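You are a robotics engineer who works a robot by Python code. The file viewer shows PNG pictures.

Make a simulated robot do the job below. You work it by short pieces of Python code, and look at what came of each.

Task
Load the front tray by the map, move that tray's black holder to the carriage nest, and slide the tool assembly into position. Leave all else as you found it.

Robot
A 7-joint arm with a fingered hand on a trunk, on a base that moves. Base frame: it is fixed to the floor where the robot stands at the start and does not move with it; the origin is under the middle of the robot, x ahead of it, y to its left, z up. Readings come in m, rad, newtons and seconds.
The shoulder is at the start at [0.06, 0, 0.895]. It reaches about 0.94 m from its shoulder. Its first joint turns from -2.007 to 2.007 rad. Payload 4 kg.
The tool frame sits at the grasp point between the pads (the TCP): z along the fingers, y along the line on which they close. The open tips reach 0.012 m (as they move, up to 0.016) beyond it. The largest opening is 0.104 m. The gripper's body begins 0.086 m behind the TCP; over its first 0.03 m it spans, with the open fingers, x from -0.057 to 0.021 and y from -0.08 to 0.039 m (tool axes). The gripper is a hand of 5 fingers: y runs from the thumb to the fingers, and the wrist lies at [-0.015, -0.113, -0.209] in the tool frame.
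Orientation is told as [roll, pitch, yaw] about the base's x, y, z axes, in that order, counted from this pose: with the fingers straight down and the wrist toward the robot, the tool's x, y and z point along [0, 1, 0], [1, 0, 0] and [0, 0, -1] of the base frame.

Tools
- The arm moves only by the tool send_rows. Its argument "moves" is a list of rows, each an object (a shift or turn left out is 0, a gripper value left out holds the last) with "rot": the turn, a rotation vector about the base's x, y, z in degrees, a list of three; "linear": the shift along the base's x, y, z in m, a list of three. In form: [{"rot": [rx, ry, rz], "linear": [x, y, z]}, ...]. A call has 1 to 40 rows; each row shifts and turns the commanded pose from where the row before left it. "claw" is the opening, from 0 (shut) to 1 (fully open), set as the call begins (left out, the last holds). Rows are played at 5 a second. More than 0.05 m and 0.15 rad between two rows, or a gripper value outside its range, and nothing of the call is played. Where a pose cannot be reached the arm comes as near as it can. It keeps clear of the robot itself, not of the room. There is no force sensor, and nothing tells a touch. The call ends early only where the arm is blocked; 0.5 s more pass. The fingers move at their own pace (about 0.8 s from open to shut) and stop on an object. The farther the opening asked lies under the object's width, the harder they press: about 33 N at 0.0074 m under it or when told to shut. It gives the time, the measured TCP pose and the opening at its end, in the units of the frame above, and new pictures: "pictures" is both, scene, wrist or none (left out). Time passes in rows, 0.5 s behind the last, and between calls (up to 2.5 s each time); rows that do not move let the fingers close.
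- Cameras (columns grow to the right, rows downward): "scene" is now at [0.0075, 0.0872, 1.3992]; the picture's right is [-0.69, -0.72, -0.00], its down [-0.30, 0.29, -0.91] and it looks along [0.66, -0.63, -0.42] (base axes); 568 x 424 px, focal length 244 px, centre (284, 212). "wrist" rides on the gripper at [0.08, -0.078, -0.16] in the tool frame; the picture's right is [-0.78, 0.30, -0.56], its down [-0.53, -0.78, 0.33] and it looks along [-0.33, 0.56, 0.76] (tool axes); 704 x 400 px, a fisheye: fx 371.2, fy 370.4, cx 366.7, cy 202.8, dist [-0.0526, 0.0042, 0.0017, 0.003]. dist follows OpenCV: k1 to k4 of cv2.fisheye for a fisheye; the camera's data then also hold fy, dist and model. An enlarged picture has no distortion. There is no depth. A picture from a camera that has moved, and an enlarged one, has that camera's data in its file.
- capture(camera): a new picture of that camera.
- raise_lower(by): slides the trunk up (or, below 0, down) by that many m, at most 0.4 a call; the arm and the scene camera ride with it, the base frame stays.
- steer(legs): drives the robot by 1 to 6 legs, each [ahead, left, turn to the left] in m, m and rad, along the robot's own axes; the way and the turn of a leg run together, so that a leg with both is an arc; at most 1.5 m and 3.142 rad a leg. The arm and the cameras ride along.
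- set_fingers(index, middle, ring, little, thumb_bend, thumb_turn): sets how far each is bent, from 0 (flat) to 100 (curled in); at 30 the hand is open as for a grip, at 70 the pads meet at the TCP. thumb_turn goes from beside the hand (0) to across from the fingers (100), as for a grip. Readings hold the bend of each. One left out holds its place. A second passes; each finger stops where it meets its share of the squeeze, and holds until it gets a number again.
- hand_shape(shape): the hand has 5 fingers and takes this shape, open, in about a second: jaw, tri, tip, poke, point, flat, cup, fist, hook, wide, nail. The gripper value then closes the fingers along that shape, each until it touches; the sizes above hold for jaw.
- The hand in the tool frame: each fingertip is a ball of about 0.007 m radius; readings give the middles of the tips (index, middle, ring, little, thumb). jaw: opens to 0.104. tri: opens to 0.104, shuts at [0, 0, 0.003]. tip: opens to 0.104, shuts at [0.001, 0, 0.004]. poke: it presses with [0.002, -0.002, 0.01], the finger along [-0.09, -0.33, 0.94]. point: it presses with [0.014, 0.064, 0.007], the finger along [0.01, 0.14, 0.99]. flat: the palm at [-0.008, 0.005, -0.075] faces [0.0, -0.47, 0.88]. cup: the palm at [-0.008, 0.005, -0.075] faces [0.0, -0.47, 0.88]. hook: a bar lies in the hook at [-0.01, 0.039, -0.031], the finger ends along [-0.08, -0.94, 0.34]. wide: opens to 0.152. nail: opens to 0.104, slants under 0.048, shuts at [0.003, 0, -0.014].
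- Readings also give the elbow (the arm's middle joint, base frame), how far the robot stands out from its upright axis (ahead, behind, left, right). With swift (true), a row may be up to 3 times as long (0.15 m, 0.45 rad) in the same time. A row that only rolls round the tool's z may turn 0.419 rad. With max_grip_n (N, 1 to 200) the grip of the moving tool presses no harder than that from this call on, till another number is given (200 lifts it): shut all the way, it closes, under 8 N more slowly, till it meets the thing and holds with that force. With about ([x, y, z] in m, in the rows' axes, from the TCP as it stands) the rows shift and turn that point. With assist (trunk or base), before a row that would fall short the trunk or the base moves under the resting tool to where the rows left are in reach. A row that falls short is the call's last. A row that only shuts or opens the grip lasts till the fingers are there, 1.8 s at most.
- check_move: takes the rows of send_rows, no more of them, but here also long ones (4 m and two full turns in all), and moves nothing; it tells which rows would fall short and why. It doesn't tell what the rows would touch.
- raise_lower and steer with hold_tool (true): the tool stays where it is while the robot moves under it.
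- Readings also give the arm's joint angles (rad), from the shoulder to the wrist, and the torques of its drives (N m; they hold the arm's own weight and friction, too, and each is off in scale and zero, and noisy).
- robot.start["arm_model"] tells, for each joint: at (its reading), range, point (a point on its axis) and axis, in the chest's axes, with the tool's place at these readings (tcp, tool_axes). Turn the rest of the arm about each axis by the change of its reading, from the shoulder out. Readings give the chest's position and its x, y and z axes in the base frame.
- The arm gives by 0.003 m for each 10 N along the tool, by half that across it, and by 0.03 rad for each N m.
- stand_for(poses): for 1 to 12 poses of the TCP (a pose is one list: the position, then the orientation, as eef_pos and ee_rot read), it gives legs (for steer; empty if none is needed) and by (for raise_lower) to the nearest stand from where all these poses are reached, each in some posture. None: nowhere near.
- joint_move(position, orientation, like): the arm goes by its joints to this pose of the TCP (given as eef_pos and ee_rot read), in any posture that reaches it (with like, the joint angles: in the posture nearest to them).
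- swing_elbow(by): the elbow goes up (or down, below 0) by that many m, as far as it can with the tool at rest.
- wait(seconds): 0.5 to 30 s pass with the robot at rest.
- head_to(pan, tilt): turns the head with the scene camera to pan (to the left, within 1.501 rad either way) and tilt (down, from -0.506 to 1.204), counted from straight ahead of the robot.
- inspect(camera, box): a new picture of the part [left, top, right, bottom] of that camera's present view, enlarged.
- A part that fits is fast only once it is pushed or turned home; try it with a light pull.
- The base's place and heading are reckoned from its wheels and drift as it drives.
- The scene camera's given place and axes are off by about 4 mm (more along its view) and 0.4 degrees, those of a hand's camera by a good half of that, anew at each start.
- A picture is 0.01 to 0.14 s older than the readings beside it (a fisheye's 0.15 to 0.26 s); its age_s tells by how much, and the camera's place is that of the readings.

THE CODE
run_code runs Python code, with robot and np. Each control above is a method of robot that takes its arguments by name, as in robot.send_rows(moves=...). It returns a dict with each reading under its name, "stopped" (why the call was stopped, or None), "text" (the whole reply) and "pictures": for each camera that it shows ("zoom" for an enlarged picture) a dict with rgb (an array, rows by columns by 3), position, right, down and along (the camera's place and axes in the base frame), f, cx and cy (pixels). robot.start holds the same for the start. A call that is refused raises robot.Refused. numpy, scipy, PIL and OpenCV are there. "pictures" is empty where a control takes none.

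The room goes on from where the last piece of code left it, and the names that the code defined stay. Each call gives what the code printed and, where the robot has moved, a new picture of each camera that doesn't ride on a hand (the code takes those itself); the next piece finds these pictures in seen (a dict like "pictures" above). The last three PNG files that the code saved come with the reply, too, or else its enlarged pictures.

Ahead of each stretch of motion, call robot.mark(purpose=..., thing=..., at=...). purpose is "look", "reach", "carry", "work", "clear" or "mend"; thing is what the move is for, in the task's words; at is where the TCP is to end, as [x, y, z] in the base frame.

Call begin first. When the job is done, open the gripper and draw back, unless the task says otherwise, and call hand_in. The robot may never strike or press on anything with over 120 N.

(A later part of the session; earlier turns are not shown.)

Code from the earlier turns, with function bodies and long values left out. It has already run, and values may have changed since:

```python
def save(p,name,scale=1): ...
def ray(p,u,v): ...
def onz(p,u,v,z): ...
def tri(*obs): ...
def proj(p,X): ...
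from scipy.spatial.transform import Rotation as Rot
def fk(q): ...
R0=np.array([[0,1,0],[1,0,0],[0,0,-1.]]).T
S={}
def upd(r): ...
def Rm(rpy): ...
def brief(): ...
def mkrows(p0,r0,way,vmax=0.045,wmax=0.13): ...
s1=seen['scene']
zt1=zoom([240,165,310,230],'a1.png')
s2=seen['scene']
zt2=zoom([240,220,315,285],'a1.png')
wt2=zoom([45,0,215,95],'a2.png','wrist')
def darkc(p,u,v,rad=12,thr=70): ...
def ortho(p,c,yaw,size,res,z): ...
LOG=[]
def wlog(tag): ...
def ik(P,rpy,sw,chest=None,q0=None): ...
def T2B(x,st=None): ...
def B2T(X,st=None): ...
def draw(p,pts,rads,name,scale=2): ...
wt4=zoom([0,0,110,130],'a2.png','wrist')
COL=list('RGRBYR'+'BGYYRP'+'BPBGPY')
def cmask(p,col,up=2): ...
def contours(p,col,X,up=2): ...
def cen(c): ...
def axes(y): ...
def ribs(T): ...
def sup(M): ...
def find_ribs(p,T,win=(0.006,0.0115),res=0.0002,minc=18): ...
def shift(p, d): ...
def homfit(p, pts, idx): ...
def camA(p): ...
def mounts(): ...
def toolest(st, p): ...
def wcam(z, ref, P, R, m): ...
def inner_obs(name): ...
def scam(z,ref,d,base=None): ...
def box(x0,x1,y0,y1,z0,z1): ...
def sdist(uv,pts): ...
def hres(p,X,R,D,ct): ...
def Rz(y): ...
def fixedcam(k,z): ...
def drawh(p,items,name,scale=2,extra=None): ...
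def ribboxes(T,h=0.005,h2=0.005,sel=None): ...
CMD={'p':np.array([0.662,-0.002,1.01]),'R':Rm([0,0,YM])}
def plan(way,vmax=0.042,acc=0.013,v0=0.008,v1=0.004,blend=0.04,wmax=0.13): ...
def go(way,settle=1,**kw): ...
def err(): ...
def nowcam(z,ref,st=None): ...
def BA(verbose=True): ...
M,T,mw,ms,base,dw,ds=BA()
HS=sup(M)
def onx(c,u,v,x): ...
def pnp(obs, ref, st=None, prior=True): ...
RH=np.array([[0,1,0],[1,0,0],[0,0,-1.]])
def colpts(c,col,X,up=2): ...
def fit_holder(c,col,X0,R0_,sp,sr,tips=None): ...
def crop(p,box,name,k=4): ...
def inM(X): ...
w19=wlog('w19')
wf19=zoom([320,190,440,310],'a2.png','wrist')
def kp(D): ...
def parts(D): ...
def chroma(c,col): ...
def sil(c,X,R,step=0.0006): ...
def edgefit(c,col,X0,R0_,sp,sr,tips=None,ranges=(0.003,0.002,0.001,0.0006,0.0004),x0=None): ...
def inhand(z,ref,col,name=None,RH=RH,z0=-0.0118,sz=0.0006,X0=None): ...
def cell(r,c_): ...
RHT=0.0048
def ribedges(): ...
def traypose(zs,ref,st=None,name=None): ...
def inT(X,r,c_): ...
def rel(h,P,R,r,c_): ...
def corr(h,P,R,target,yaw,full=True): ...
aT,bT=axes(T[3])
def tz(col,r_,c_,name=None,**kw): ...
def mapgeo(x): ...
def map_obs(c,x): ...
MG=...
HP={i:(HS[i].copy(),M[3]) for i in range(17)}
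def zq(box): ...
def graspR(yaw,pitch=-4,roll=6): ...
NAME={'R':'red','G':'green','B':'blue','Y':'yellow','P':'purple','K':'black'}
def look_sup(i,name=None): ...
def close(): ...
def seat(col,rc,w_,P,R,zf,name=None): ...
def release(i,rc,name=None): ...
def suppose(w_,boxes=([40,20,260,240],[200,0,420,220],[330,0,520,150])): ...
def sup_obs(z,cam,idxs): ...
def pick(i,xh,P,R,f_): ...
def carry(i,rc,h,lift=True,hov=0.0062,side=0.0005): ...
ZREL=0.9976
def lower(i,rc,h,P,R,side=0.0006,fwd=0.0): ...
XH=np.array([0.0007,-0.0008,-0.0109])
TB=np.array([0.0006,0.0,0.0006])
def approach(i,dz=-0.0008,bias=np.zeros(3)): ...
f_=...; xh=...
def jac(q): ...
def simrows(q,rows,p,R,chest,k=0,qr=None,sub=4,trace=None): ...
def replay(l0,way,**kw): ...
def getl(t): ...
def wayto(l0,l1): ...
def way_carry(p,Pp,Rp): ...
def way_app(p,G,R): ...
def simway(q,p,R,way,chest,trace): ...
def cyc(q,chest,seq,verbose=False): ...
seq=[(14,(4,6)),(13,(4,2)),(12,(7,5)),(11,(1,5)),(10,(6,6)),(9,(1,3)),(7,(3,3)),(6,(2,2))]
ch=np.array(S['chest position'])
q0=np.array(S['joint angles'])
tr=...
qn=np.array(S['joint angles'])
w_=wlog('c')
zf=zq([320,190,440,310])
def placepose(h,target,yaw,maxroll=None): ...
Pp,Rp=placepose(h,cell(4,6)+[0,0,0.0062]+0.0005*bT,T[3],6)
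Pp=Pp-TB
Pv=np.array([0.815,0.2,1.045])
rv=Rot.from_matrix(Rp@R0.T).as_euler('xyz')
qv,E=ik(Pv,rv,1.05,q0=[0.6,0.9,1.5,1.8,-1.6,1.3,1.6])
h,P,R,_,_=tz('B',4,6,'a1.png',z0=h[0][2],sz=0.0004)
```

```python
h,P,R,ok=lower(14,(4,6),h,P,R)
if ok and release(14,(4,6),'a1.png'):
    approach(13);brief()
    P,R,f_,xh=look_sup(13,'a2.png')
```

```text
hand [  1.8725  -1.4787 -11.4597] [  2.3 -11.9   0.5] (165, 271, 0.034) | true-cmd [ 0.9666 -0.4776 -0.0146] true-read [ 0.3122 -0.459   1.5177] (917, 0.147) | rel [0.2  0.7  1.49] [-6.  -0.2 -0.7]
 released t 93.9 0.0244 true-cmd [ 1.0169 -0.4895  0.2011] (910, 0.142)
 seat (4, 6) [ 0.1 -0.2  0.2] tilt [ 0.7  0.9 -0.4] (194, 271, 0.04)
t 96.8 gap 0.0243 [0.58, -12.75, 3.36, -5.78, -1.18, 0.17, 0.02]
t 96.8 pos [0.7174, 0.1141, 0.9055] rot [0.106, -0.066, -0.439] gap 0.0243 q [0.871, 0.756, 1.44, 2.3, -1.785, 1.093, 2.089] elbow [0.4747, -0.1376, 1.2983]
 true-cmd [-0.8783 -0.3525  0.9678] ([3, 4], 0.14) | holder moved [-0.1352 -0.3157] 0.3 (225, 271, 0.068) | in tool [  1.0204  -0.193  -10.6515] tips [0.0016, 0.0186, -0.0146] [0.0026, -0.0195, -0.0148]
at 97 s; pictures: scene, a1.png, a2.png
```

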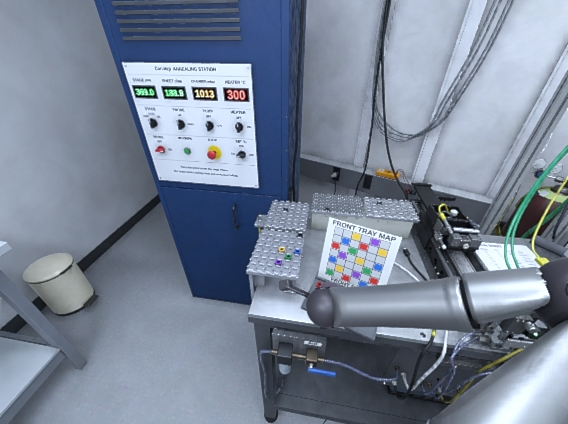

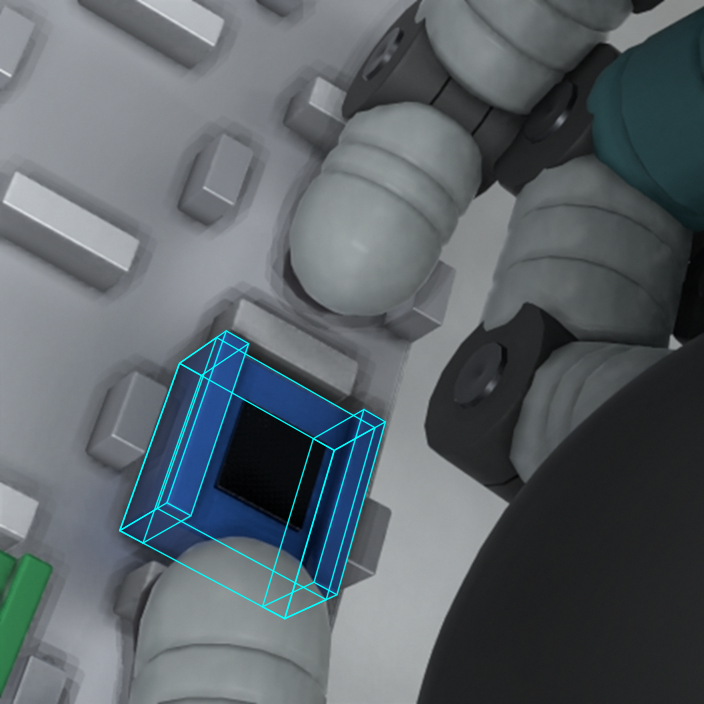

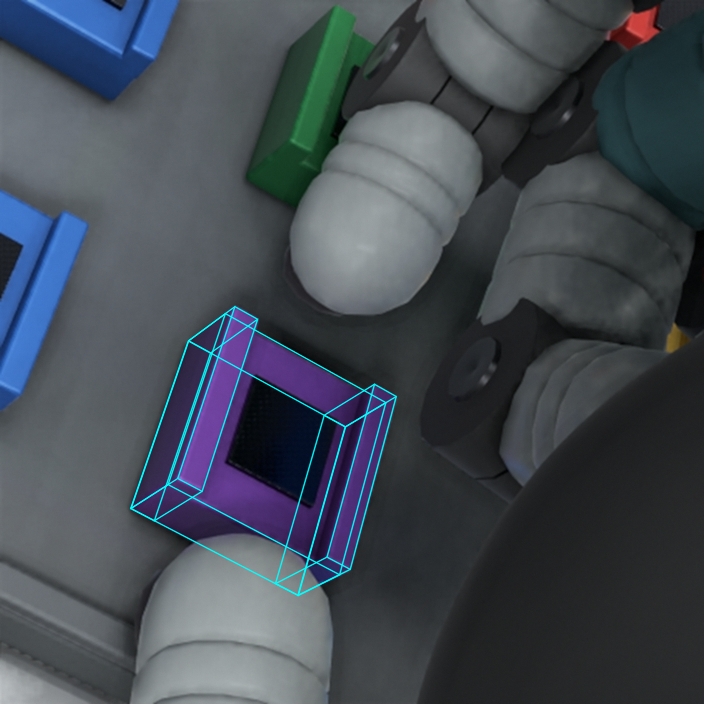

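```python
st19=[l for l in LOG if l[0]=='w19'][0][1];c=nowcam(wf19,w19,st19)
f11=edgefit(c,'P',HS[11],Rz(M[3]+0.15),[0.003,0.003,1e-5],[1e-4,1e-4,0.2],T2B(np.array(st19['fingertips'])[[0,4]],st19),ranges=(0.004,0.003,0.002,0.001,0.0005))
print(f11[0]-HS[11],np.degrees(f11[2][2]+0.15),f11[3]);drawh(c,[f11[:2]],'a3.png',1);HP[11]=(f11[0],M[3]+0.15+f11[2][2])
def pick(i,xh,P,R,f_):
    dP=(f_[0]-R@XH)-P
    if abs(dP[2])>0.0011 or np.linalg.norm(dP[:2])>0.0018:
        go([(CMD['p']+dP*[0.7,0.7,0.8],None)],settle=1); print(' corrected',dP*1000)
    close()
    w_=wlog('c');P,R,e=suppose(w_);xh=(HP[i][0]-P)@R;zf=zq([320,190,440,310]);h=inhand(zf,w_,COL[i],z0=xh[2],sz=0.0004)
    print(' at grip: holder z in tool',round(xh[2]*1000,2),h[0]*1000,np.degrees(h[2]).round(1),h[3])
    assert 0.009<S['finger_gap']<0.016
    return (h[0]+[0.0007,-0.0004,0.0002],Rot.from_rotvec(np.radians([2.8,-11.5,0.4])).as_matrix()@RH)
def carry(i,rc,h,hov=0.0058,side=0.0007):
    Pp,Rp=placepose(h,cell(*rc)+[0,0,hov]+side*bT,T[3],6 if rc[1]==6 else 9);Pp=Pp-TB
    robot.mark(purpose='carry',thing=NAME[COL[i]]+' holder',at=(Pp-[0,0,0.005]).tolist())
    r=go(way_carry(CMD['p'],Pp,Rp),settle=3,v0=0.005,v1=0.003,acc=0.008);print('t',r['time_s'],'gap',r['finger_gap'],'q',r['joint angles'])
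    HP.pop(i,None);assert r['finger_gap']>0.008
def cycle(i,rc,look,nxt,img):
    P,R,f_,xh=look
    h=pick(i,xh,P,R,f_);carry(i,rc,h)
    h,P,R,_,_=tz(COL[i],*rc,z0=h[0][2],sz=0.0004)
    h,P,R,ok=lower(i,rc,h,P,R)
    globals().update(h=h,P=P,R=R)
    assert ok,'not in place'
    assert release(i,rc,img),'not seated'
    if nxt is not None:
        approach(nxt);return look_sup(nxt,'a3.png')
TB=np.array([0.0007,-0.0002,0.0002])
look=cycle(13,(4,2),(P,R,f_,xh),12,'a1.png')
```

```text
[-0.0004 -0.0009  0.    ] 8.122017674060434 (202, 270, 0.068)
 closed t 98.2 0.0134 [0.0029, 0.0133, -0.014] [0.0031, -0.0157, -0.0147] [73.0, 96.0, 99.0, 99.0, 50.0, 100.0]
 at grip: holder z in tool -10.39 [  1.5676  -0.8621 -10.7141] [ 3.9 -5.   2.2] (180, 271, 0.049)
t 102.0 gap 0.0122 q [0.38, 0.899, 1.372, 1.595, -1.567, 1.08, 1.48]
 hand [  1.6682  -1.1776 -10.6808] [ 3.6 -8.7  0.4] (168, 271, 0.043) | true-cmd [ 1.4532 -0.231   0.2254] true-read [-0.0095 -0.4752 -1.0761] (355, 0.132) | rel [0.79 0.37 5.9 ] [ 0.2  1.  -0.1]
 hand [  2.336   -1.2666 -10.7803] [  3.9 -24.3   8.3] (90, 244, 0.082) | true-cmd [ 1.5459  0.2071 -0.4752] true-read [ 1.2805 -0.1558  0.1995] (334, 0.137) | rel [-0.05  0.49  0.04] [-15.3   1.9  -8.3]
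Traceback (most recent call last):
  File "code64", line 29, in <module>
    look=cycle(13,(4,2),(P,R,f_,xh),12,'a1.png')
  File "code64", line 24, in cycle
    assert ok,'not in place'
           ^^
AssertionError: not in place
at 103 s; pictures: scene, a3.png
```

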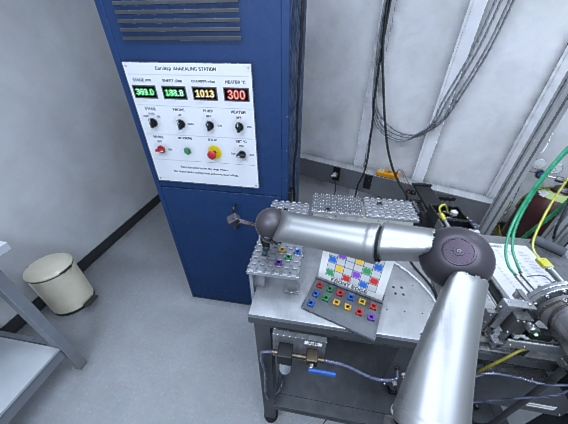

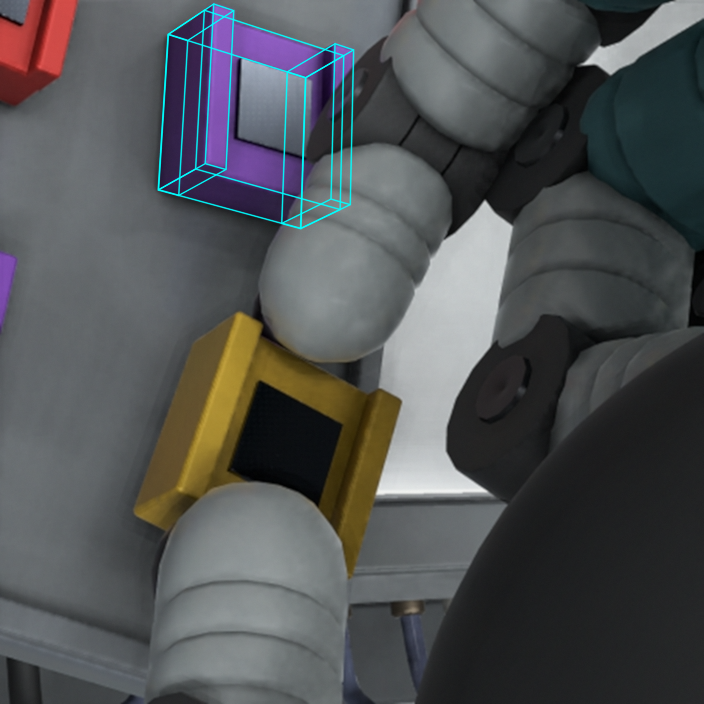

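```python
h,P,R,w_,zf=tz('P',4,2,None,z0=-0.0107,sz=0.0004);save(zf,'a1.png',1.5)
drawh(wcam(zf,w_,P,R,mw),[(P+R@h[0],R@h[1])],'a2.png',scale=1.5,extra=ribboxes(T,RHT,RHT,sel=lambda i,j:2<=i<=5 and j<=2));save(w_,'a3.png',1.5)
```

```text
hand [  1.6873  -1.1659 -10.7104] [ 3.9 -9.3  0.5] (139, 271, 0.038) | true-cmd [ 1.5473  0.205  -0.483 ] true-read [ 1.2819 -0.1579  0.1917] (333, 0.141) | rel [ 0.19  1.   -0.3 ] [-0.4  1.3 -0.2]
at 103 s; pictures: a1.png, a2.png, a3.png
```

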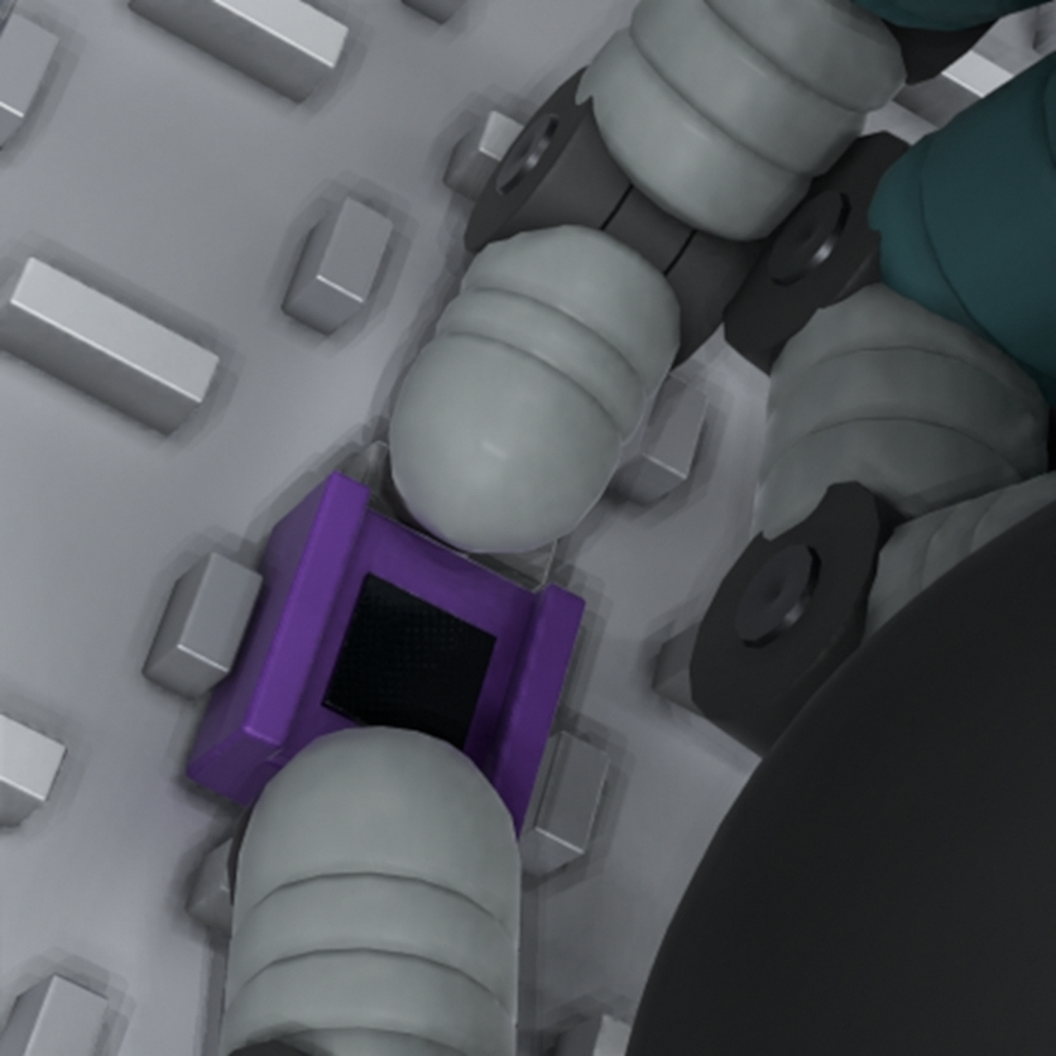

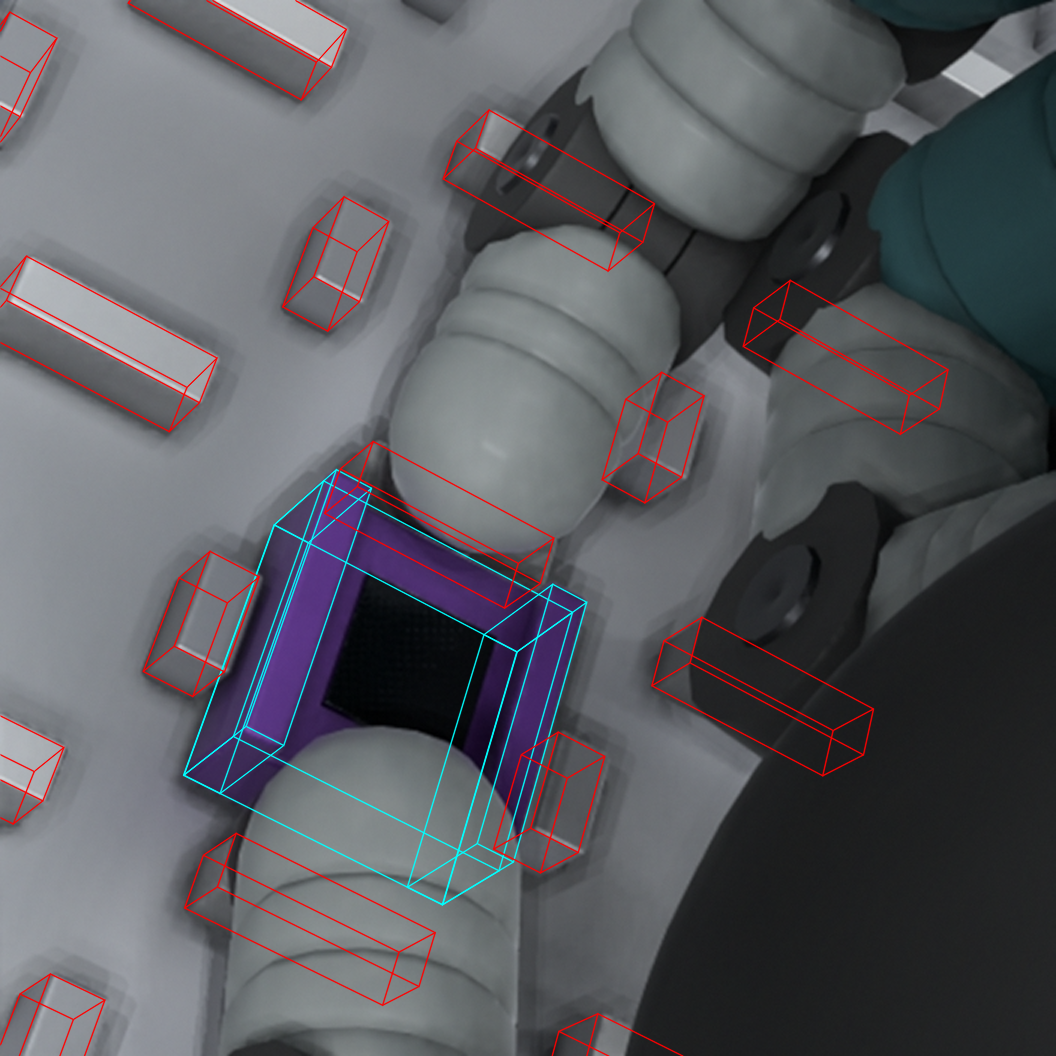

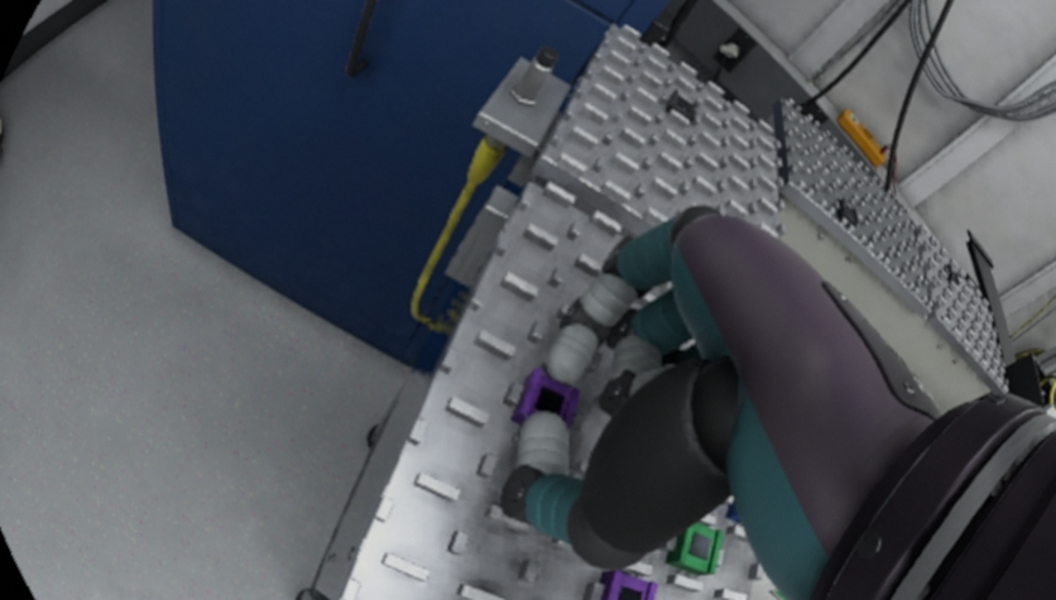

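```python
def inhand(z,ref,col,name=None,RH=RH,z0=-0.0110,sz=0.0006,X0=None):
    c=wcam(z,ref,np.zeros(3),np.eye(3),mw);tips=np.array(S['fingertips'])[[0,4]]
    if X0 is None: X0=np.array([0.0017,-0.0012,z0])
    best=None
    for ry,rg in((-10,(0.0015,0.001,0.0006,0.0004)),(-3,(0.002,0.001,0.0006,0.0004)),(-20,(0.002,0.001,0.0006,0.0004)),(0,(0.003,0.002,0.001,0.0006,0.0004))):
        out=edgefit(c,col,X0,RH,[0.002,0.0015,sz],[0.1,0.25,0.1],tips,ranges=rg,x0=[0,0,0,0.04,np.radians(ry),0])
        if out is None: continue
        sc=out[3][0]/(1+out[3][2]/0.1)
        if best is None or sc>best[0]: best=(sc,out)
    if best and name: drawh(c,[best[1][:2]],name,scale=1)
    return best[1] if best else None
cs=[scam(zt2,s2,ms+ds[2]),scam(zt1,s1,ms+ds[1],base),fixedcam(0,wt2),fixedcam(2,wt4)]
for n,ob in[('rear tray front right top corner',[(cs[0],934,135),(cs[1],799,375),(cs[2],1302,738),(cs[3],1067,716)]),('rear rib 6 middle',[(cs[0],881,107),(cs[1],758,353),(cs[2],1279,695),(cs[3],1012,648)]),('front tray back rib',[(cs[0],870,163),(cs[2],1233,712),(cs[3],975,673)])]:
    X,e=tri(*[(c,u/2,v/2) for c,u,v in ob]);print(n,inT(X,1,6),e)
assert release(13,(4,2),'a1.png')
approach(12);look=look_sup(12,'a2.png')
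```

```text
rear tray front right top corner [ 32.2278 -15.061   -4.2933] [0.001, 0.0006, 0.0004, 0.0001]
rear rib 6 middle [37.0769 -0.0792 -0.1475] [0.0008, 0.0003, 0.0004, 0.0003]
front tray back rib [12.2404  0.1465  1.009 ] [0.0003, 0.0003, 0.0005]
 released t 104.7 0.0244 true-cmd [ 1.5313  0.1767 -0.2943] (330, 0.126)
 seat (4, 2) [0.1 0.8 0. ] tilt [ 0.4  1.4 -0.4] (195, 271, 0.041)
t 107.9 gap 0.0243 [0.14, -11.98, 3.24, -6.03, -1.31, 0.3, -0.06]
 true-cmd [ 1.2372 -0.3283  0.2013] ([2], 0.23) | holder moved [-0.2752 -0.6922] 0.5 (234, 271, 0.073) | in tool [ -0.2583  -2.0194 -11.6706] tips [0.0024, 0.0199, -0.0133] [0.0024, -0.0205, -0.0134]
at 108 s; pictures: scene, a1.png, a2.png
```

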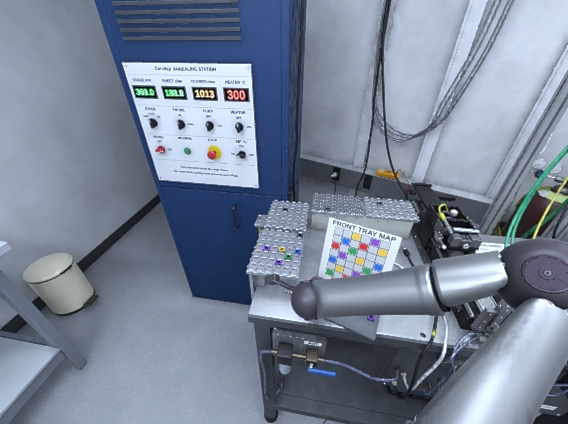

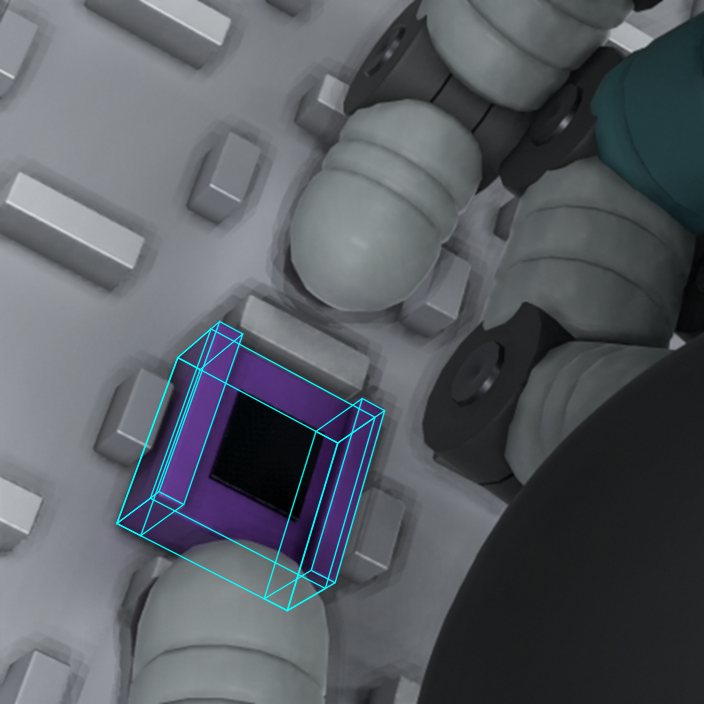

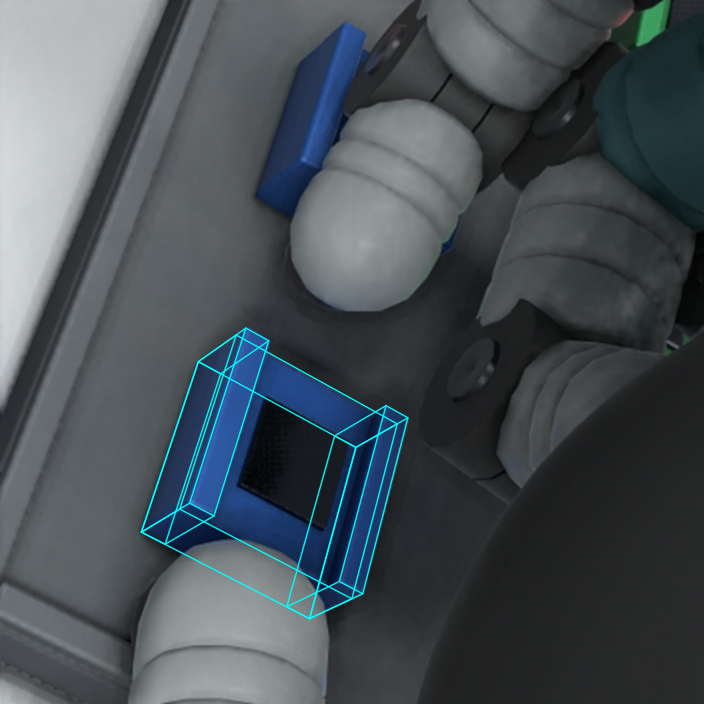

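```python
_sp=suppose
def suppose(w_): return _sp(w_,([40,20,260,240],[200,0,420,220],[330,0,520,150],[440,0,640,160]))
look=look_sup(12)
look=cycle(12,(7,5),look,11,'a1.png')
```

```text
true-cmd [0.9734 0.2016 0.4666] ([2, 10], 0.19) | holder moved [-0.4693 -0.319 ] 0.5 (234, 271, 0.083) | in tool [ -0.3806  -1.8947 -11.4127] tips [0.0024, 0.0199, -0.0133] [0.0024, -0.0205, -0.0134]
 closed t 109.3 0.0128 [0.0036, 0.0127, -0.0126] [0.003, -0.0156, -0.0144] [73.0, 96.0, 98.0, 99.0, 50.0, 100.0]
 at grip: holder z in tool -11.06 [  0.2044  -1.1236 -11.5017] [ 4.2 -4.7  0.8] (171, 271, 0.044)
t 112.5 gap 0.0121 q [0.738, 0.744, 1.569, 1.972, -1.515, 1.002, 1.597]
 hand [  0.8484  -1.254  -11.4615] [ 3.5 -9.7  0.6] (173, 271, 0.026) | true-cmd [-0.146  -0.2475  0.1675] true-read [ 0.736   0.4446 -0.385 ] (639, 0.149) | rel [-0.63  0.62  5.93] [-0.7  0.8 -0.3]
 hand [  0.9198  -1.3701 -11.532 ] [  2.9 -10.    0.4] (157, 271, 0.031) | true-cmd [ 0.5143 -0.377   0.0645] true-read [ 1.499  -0.4258  0.297 ] (633, 0.146) | rel [0.48 0.63 0.98] [-1.   0.1 -0.2]
 released t 115.0 0.0242 true-cmd [ 0.3978 -0.2044  0.3076] (635, 0.146)
 seat (7, 5) [0.4 0.3 0.1] tilt [ 0.8  0.9 -0.8] (195, 271, 0.043)
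t 119.1 gap 0.0242 [-0.25, -12.22, 3.89, -4.62, -1.33, -0.13, 0.1]
 true-cmd [-1.0974 -0.41    0.287 ] ([5, 9, 4, 1], 0.21) | holder moved [-0.9025  0.5043] 0.0 (226, 271, 0.069) | in tool [  1.6187  -0.8075 -11.3292] tips [0.0037, 0.0198, -0.0125] [0.0034, -0.0198, -0.0152]
at 119 s; pictures: scene, a1.png, a3.png
```

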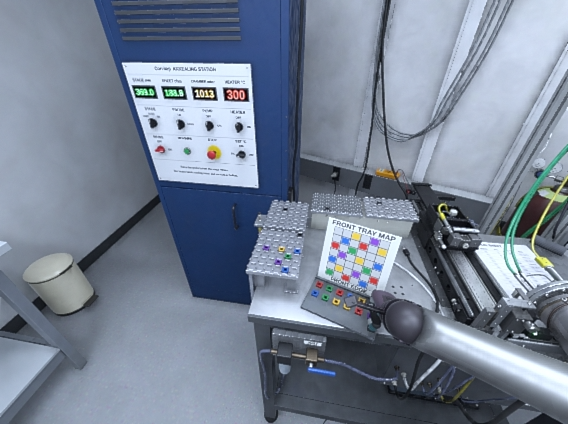

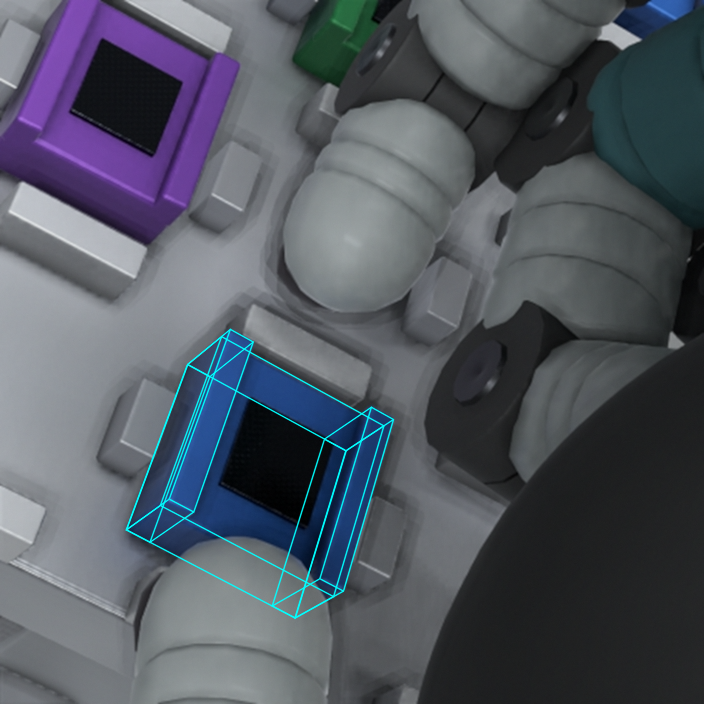

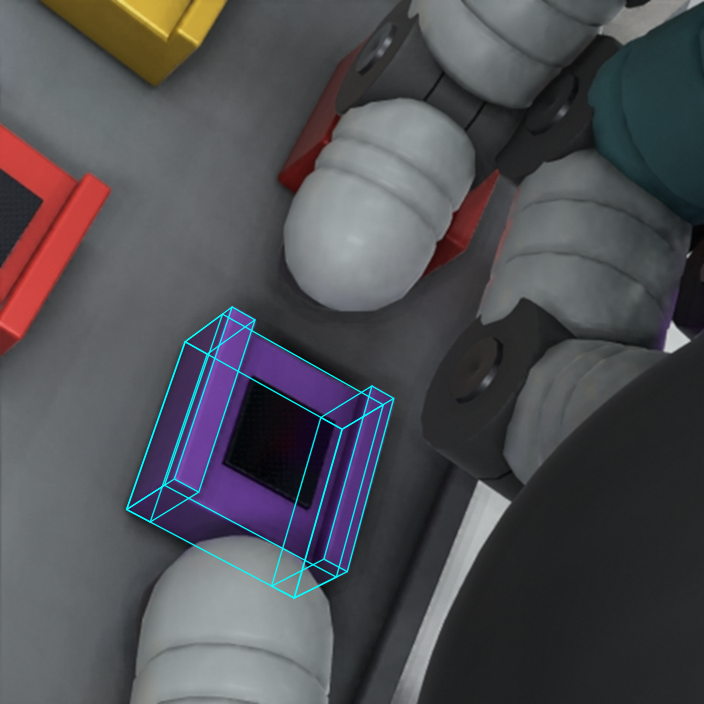

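```python
def boxpts(x0,x1,y0,y1,z0,z1,st=0.006):
    g=np.stack(np.meshgrid(*[np.linspace(a,b,max(2,int((b-a)/st)+1)) for a,b in((x0,x1),(y0,y1),(z0,z1))],indexing='ij'),-1)
    return np.vstack([g[[0,-1]].reshape(-1,3),g[:,[0,-1]].reshape(-1,3),g[:,:,[0,-1]].reshape(-1,3)])
HPTS=np.vstack([boxpts(-0.058,0.022,-0.06,0.04,-0.129,-0.06),boxpts(-0.05,0,-0.015,0.04,-0.06,-0.035),boxpts(-0.006,0.016,0.02,0.056,-0.07,-0.025),boxpts(-0.006,0.012,0.01,0.044,-0.03,-0.014),boxpts(-0.012,0.022,-0.068,-0.03,-0.09,-0.02)])
HSPH=np.array([[-0.015,-0.113+0.6*t,-0.209+0.8*t,0.047] for t in(0,0.03,0.06,0.08)]+[[0.08,-0.078,-0.165,0.028],[0.05,-0.085,-0.17,0.015]])
aM,bM=axes(M[3]);uM=np.cos(MG[4])*np.array([0,0,1.])+np.sin(MG[4])*aM;nM=np.cross(bM,uM)
def dmap(X):
    D=X-MG[:3];q=np.stack([np.abs(D@bM)-0.101,np.maximum(D@uM-0.191,-0.02-D@uM),np.abs(D@nM-0.001)-0.0015],-1)
    return np.linalg.norm(np.maximum(q,0),axis=-1)+np.minimum(q.max(-1),0)
def clear(P,R): return min(dmap(P+HPTS@R.T).min(),(dmap(P+HSPH[:,:3]@R.T)-HSPH[:,3]).min())
def pathclear(way,p=None,R=None,**kw):
    sv=dict(CMD)
    if p is not None: CMD['p'],CMD['R']=p,R
    rows,_,_=plan(way,**kw);p,R=CMD['p'].copy(),CMD['R'];CMD.update(sv);out=[]
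    for r_ in rows:
        for _ in range(3):
            p=p+np.array(r_['linear'])/3;R=Rot.from_rotvec(np.array(r_['rot'])/3,degrees=True).as_matrix()@R;out.append(clear(p,R))
    return np.array(out)
def way_carry(p,Pp,Rp):
    way=[(p+[0,0,0.025],None,0.012)]
    if p[1]<0.1: way+=[([p[0]-0.012,p[1]+0.01,1.0],None,0.05),([0.735,0.17,1.032],graspR(-0.28),0.06)]
    else: way+=[([p[0]-0.012,p[1],1.032],None,0.025)]
    if Pp[0]>0.84 and Pp[1]<0.225: way.append(([0.83,0.215,1.032],Rp,0.05))
    return way+[(Pp+[0,0,0.028],Rp,0.025),(Pp,Rp)]
def way_app(p,G,R):
    way=[([p[0]-0.002,p[1],1.028],None,0.015)]
    if p[0]>0.84 and p[1]<0.225: way.append(([0.83,0.215,1.032],None,0.05))
    if G[1]<0.1: way.append(([0.735,0.17,1.03],graspR(-0.3),0.06))
    return way+[(np.array([G[0]-0.012,G[1],1.028 if G[1]>0.07 else 0.99]),R,0.05 if G[1]<0.1 else 0.025),(G+[0,0,0.02],R,0.01),(G,R)]
def approach(i,dz=-0.0005,bias=np.zeros(3)):
    X,yaw=HP[i];R=graspR(yaw);G=X-R@XH+bias+[0,0,dz]
    robot.mark(purpose='reach',thing=NAME[COL[i]]+' holder',at=G.tolist())
    r=go(way_app(CMD['p'],G,R),settle=3,claw=0.235,v1=0.003);print('t',r['time_s'],'gap',r['finger_gap'],'q',r['joint angles'])
for i,rc in[(11,(1,5)),(10,(6,6)),(9,(1,3)),(7,(3,3)),(6,(2,2)),(8,(2,6))]:
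    Rg=graspR(HP[i][1]);G=HP[i][0]-Rg@XH;Rp=graspR(T[3],-3,6 if rc[1]==6 else 9);Pp=cell(*rc)+[0,-0.002,-0.005]
    c1=pathclear(way_carry(G,Pp,Rp),G,Rg);print(i,rc,'at grasp %.3f min %.3f at cell %.3f'%(c1[0],c1.min(),c1[-1]))
```

```text
11 (1, 5) at grasp 0.014 min 0.014 at cell 0.030
10 (6, 6) at grasp 0.014 min 0.014 at cell 0.038
9 (1, 3) at grasp 0.014 min 0.014 at cell 0.077
7 (3, 3) at grasp 0.014 min 0.014 at cell 0.080
6 (2, 2) at grasp 0.014 min 0.014 at cell 0.104
8 (2, 6) at grasp 0.014 min 0.012 at cell 0.012
at 119 s; pictures: none, as the robot has not moved
```

```python
XH=np.array([0.0008,-0.0004,-0.0109])
look=cycle(11,(1,5),look,10,'a1.png')
look=cycle(10,(6,6),look,9,'a2.png')
```

```text
closed t 120.5 0.0124 [0.0029, 0.0134, -0.013] [0.0035, -0.0166, -0.0148] [73.0, 97.0, 99.0, 100.0, 50.0, 100.0]
 at grip: holder z in tool -11.28 [  1.129   -1.1744 -11.6659] [ 4.7 -4.7  0.2] (180, 271, 0.044)
t 125.7 gap 0.0123 q [0.494, 0.967, 1.337, 1.44, -1.513, 0.979, 1.21]
 hand [  1.7138  -1.3577 -11.543 ] [  2.9 -12.    1.2] (179, 271, 0.031) | true-cmd [1.6357 0.1075 0.7336] true-read [ 1.6602 -0.1173 -0.1228] (497, 0.094) | rel [1.09 0.98 6.41] [-3.1  0.2 -0.9]
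 hand [  1.7323  -1.374  -11.5689] [  2.7 -12.4   1.1] (152, 271, 0.027) | true-cmd [ 1.2846 -0.2768  1.0636] true-read [-0.2775 -0.3704 -0.07  ] (495, 0.097) | rel [-0.08  0.35  1.59] [-3.5  0.  -0.8]
 released t 128.4 0.0244 true-cmd [ 1.2834 -0.3051  1.1776] (497, 0.095)
 seat (1, 5) [-0.  -0.3  0.1] tilt [ 0.7  1.6 -3.4] (187, 271, 0.041)
t 133.1 gap 0.0247 q [1.318, 0.822, 1.532, 2.361, -1.876, 0.937, 1.836]
 true-cmd [ 0.0813 -0.013   1.0743] ([4, 8, 3, 2], 0.21) | holder moved [-0.0029 -0.2757] 0.4 (228, 271, 0.076) | in tool [  0.3946  -0.3849 -10.3606] tips [0.0012, 0.0191, -0.0132] [0.0021, -0.0205, -0.0153]
 closed t 134.5 0.0114 [0.0039, 0.0132, -0.0133] [0.0031, -0.0162, -0.0145] [73.0, 97.0, 98.0, 99.0, 50.0, 100.0]
 at grip: holder z in tool -10.49 [  0.2761  -1.1615 -10.9653] [ 3.1 -4.4  0.9] (179, 271, 0.058)
t 138.2 gap 0.0115 q [0.742, 0.712, 1.492, 1.901, -1.456, 0.965, 1.463]
 hand [  0.591   -1.3612 -10.9557] [ 1.9 -8.1 -0.6] (176, 271, 0.029) | true-cmd [1.6735 1.7949 0.6047] true-read [ 1.3678  0.331  -0.1673] (820, 0.149) | rel [1.02 2.67 6.35] [-2.2 -0.8  0.7]
 hand [  0.33    -0.6289 -11.1516] [ 4.4 -9.4  1.7] (170, 271, 0.036) | true-cmd [0.6977 0.7036 0.7951] true-read [0.7727 0.206  1.0904] (809, 0.145) | rel [-0.13 -0.64  0.92] [-3.5  1.8 -1.5]
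 released t 140.8 0.0246 true-cmd [0.6272 0.8361 0.7809] (799, 0.149)
 seat (6, 6) [-0.6 -0.8  0.3] tilt [ 0.9  1.4 -2.8] (218, 271, 0.046)
t 143.8 gap 0.0246 q [1.145, 0.724, 1.435, 2.323, -1.847, 0.906, 1.946]
 true-cmd [-0.0409  1.2739  0.3929] ([2, 8, 3, 5], 0.22) | holder moved [-0.0268 -0.2864] 0.4 (233, 271, 0.082) | in tool [ -0.6475   0.3064 -11.1033] tips [0.0016, 0.0194, -0.0141] [0.0024, -0.0195, -0.0149]
at 144 s; pictures: scene, a1.png, a2.png, a3.png
```

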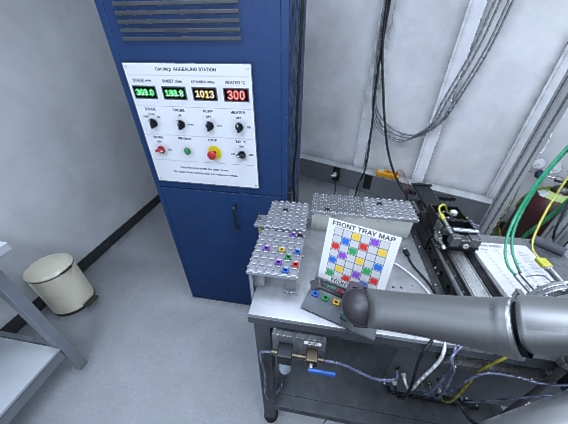

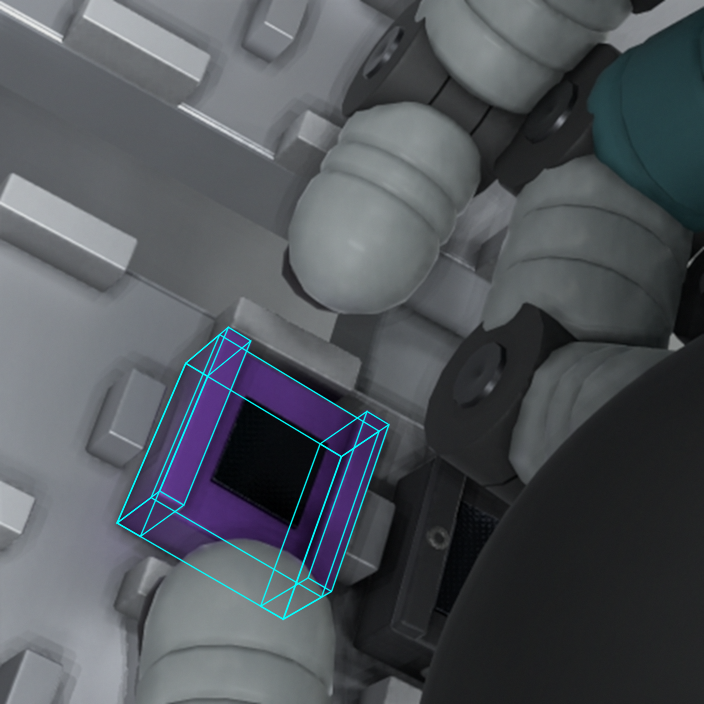

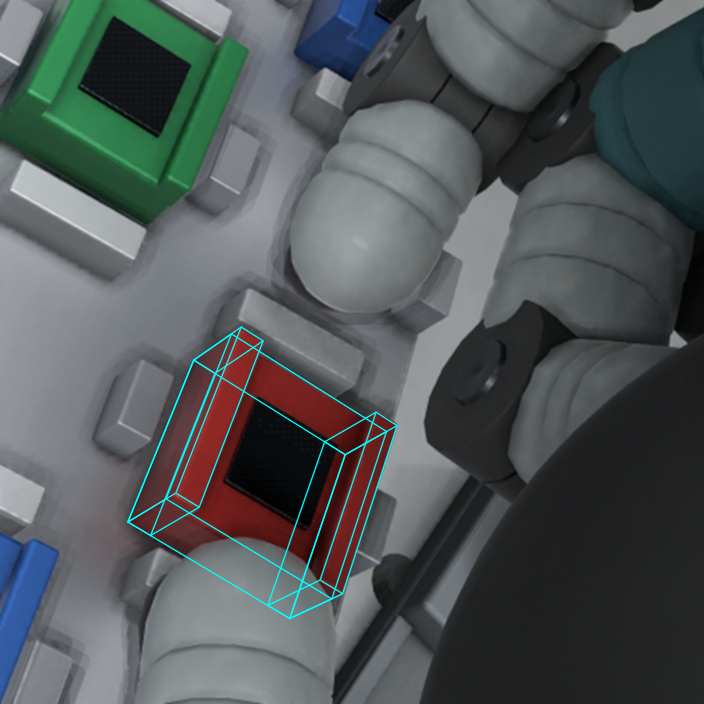

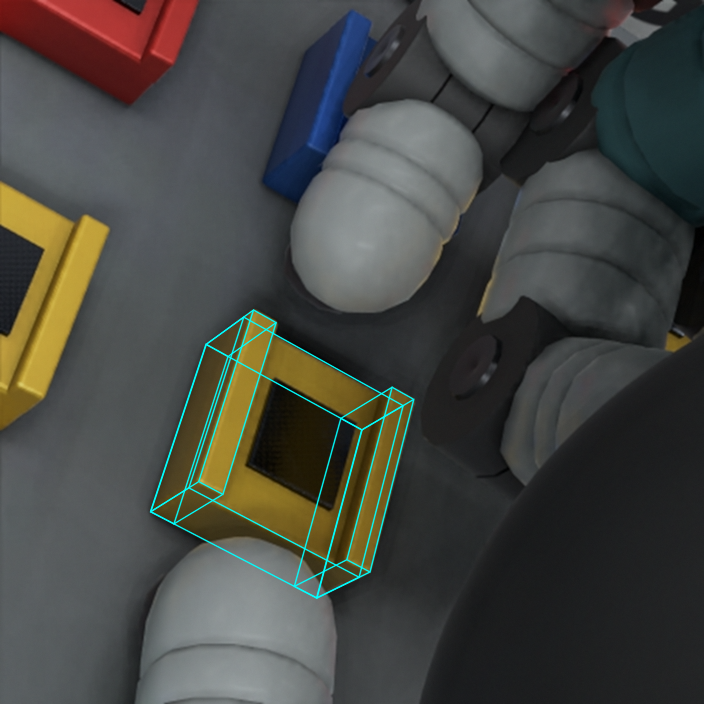

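```python
def lower(i,rc,h,P,R,side=0.0006,fwd=0.0,zrel=None):
    (a_,b_,z_),E=rel(h,P,R,*rc)
    side=side+0.00006*max(0,-E[0])
    dP=(fwd-a_/1000)*aT*0.7+(side-b_/1000)*bT*0.65;dP[2]=(zrel or ZREL)-P[2]-0.0005
    r=go([(CMD['p']+dP,None)],settle=3,v0=0.003,v1=0.002,acc=0.002)
    h,P,R,_,_=tz(COL[i],*rc,z0=h[0][2],sz=0.0004)
    (a_,b_,z_),E=rel(h,P,R,*rc)
    return h,P,R,(abs(a_)<2.8 and -0.9<b_<1.7 and z_<2.6 and abs(E[0])<10)
look=cycle(9,(1,3),look,7,'a1.png')
look=cycle(7,(3,3),look,6,'a2.png')
```

```text
closed t 145.2 0.0124 [0.003, 0.0127, -0.0127] [0.0034, -0.0159, -0.0153] [73.0, 96.0, 98.0, 99.0, 50.0, 100.0]
 at grip: holder z in tool -11.12 [ -0.203   -0.9418 -11.565 ] [ 4.6 -4.2  0.6] (171, 271, 0.049)
t 150.1 gap 0.0118 q [0.333, 0.953, 1.248, 1.351, -1.487, 0.991, 1.251]
 hand [  0.3588  -1.3762 -11.5197] [ 3.3 -9.7  0.3] (174, 271, 0.038) | true-cmd [ 2.1506  1.0697 -0.1734] true-read [ 1.3991  1.2335 -0.4337] (305, 0.095) | rel [1.21 2.14 5.56] [-0.9  0.6 -0.1]
 hand [  0.4136  -1.4402 -11.6274] [ 3.1 -9.8  0.3] (174, 271, 0.039) | true-cmd [0.5964 0.0095 0.0358] true-read [ 0.5881 -1.1841 -0.1908] (305, 0.092) | rel [-1.1  -0.03  1.32] [-1.   0.4 -0.1]
 released t 152.5 0.0243 true-cmd [0.6422 0.0653 0.32  ] (308, 0.092)
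 seat (1, 3) [-1.1 -0.6  0.1] tilt [ 0.9  1.4 -0.3] (220, 271, 0.041)
t 156.1 gap 0.0245 q [0.819, 0.656, 1.272, 2.213, -1.766, 0.92, 2.047]
 true-cmd [-0.338   1.2613  0.5722] ([1, 2, 7], 0.08) | holder moved [-0.1121 -0.32  ] 0.3 (237, 271, 0.07) | in tool [ -0.5494   0.4888 -10.9064] tips [0.0024, 0.0188, -0.0135] [0.0033, -0.0202, -0.0149]
 closed t 157.5 0.0134 [0.0035, 0.013, -0.0132] [0.003, -0.0145, -0.015] [73.0, 96.0, 98.0, 99.0, 50.0, 100.0]
 at grip: holder z in tool -10.91 [ -0.2955  -0.7034 -11.2811] [ 5.2 -4.6  0.2] (166, 271, 0.043)
t 161.3 gap 0.0128 q [0.396, 0.838, 1.26, 1.555, -1.471, 0.963, 1.395]
 hand [  0.1535  -1.1715 -11.311 ] [ 2.8 -8.1  0.8] (168, 271, 0.035) | true-cmd [0.6868 0.0009 0.4636] true-read [0.6626 0.417  0.3861] (480, 0.095) | rel [-0.12  0.91  6.25] [ 0.7 -0.  -0.5]
 hand [  0.2131  -1.2268 -11.4126] [ 2.7 -8.5  0.8] (150, 271, 0.025) | true-cmd [ 0.9865 -0.2148  0.4633] true-read [ 0.9216 -0.6088  0.6997] (463, 0.101) | rel [0.23 0.53 0.87] [ 0.3 -0.2 -0.5]
 released t 164.0 0.0248 true-cmd [0.9083 0.0433 0.1716] (462, 0.094)
 seat (3, 3) [-0.3  0.4 -0. ] tilt [ 0.4  1.5 -1.8] (204, 271, 0.039)
t 167.2 gap 0.0246 q [0.66, 0.639, 1.185, 2.142, -1.71, 0.927, 2.058]
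 true-cmd [0.8224 0.1496 2.5044] ([1, 6], 0.13) | holder moved [-0.0524 -0.2996] 0.3 (225, 271, 0.066) | in tool [-0.2082 -1.1188 -9.0368] tips [0.0019, 0.0199, -0.013] [0.0019, -0.0209, -0.0146]
at 167 s; pictures: scene, a1.png, a2.png, a3.png
```

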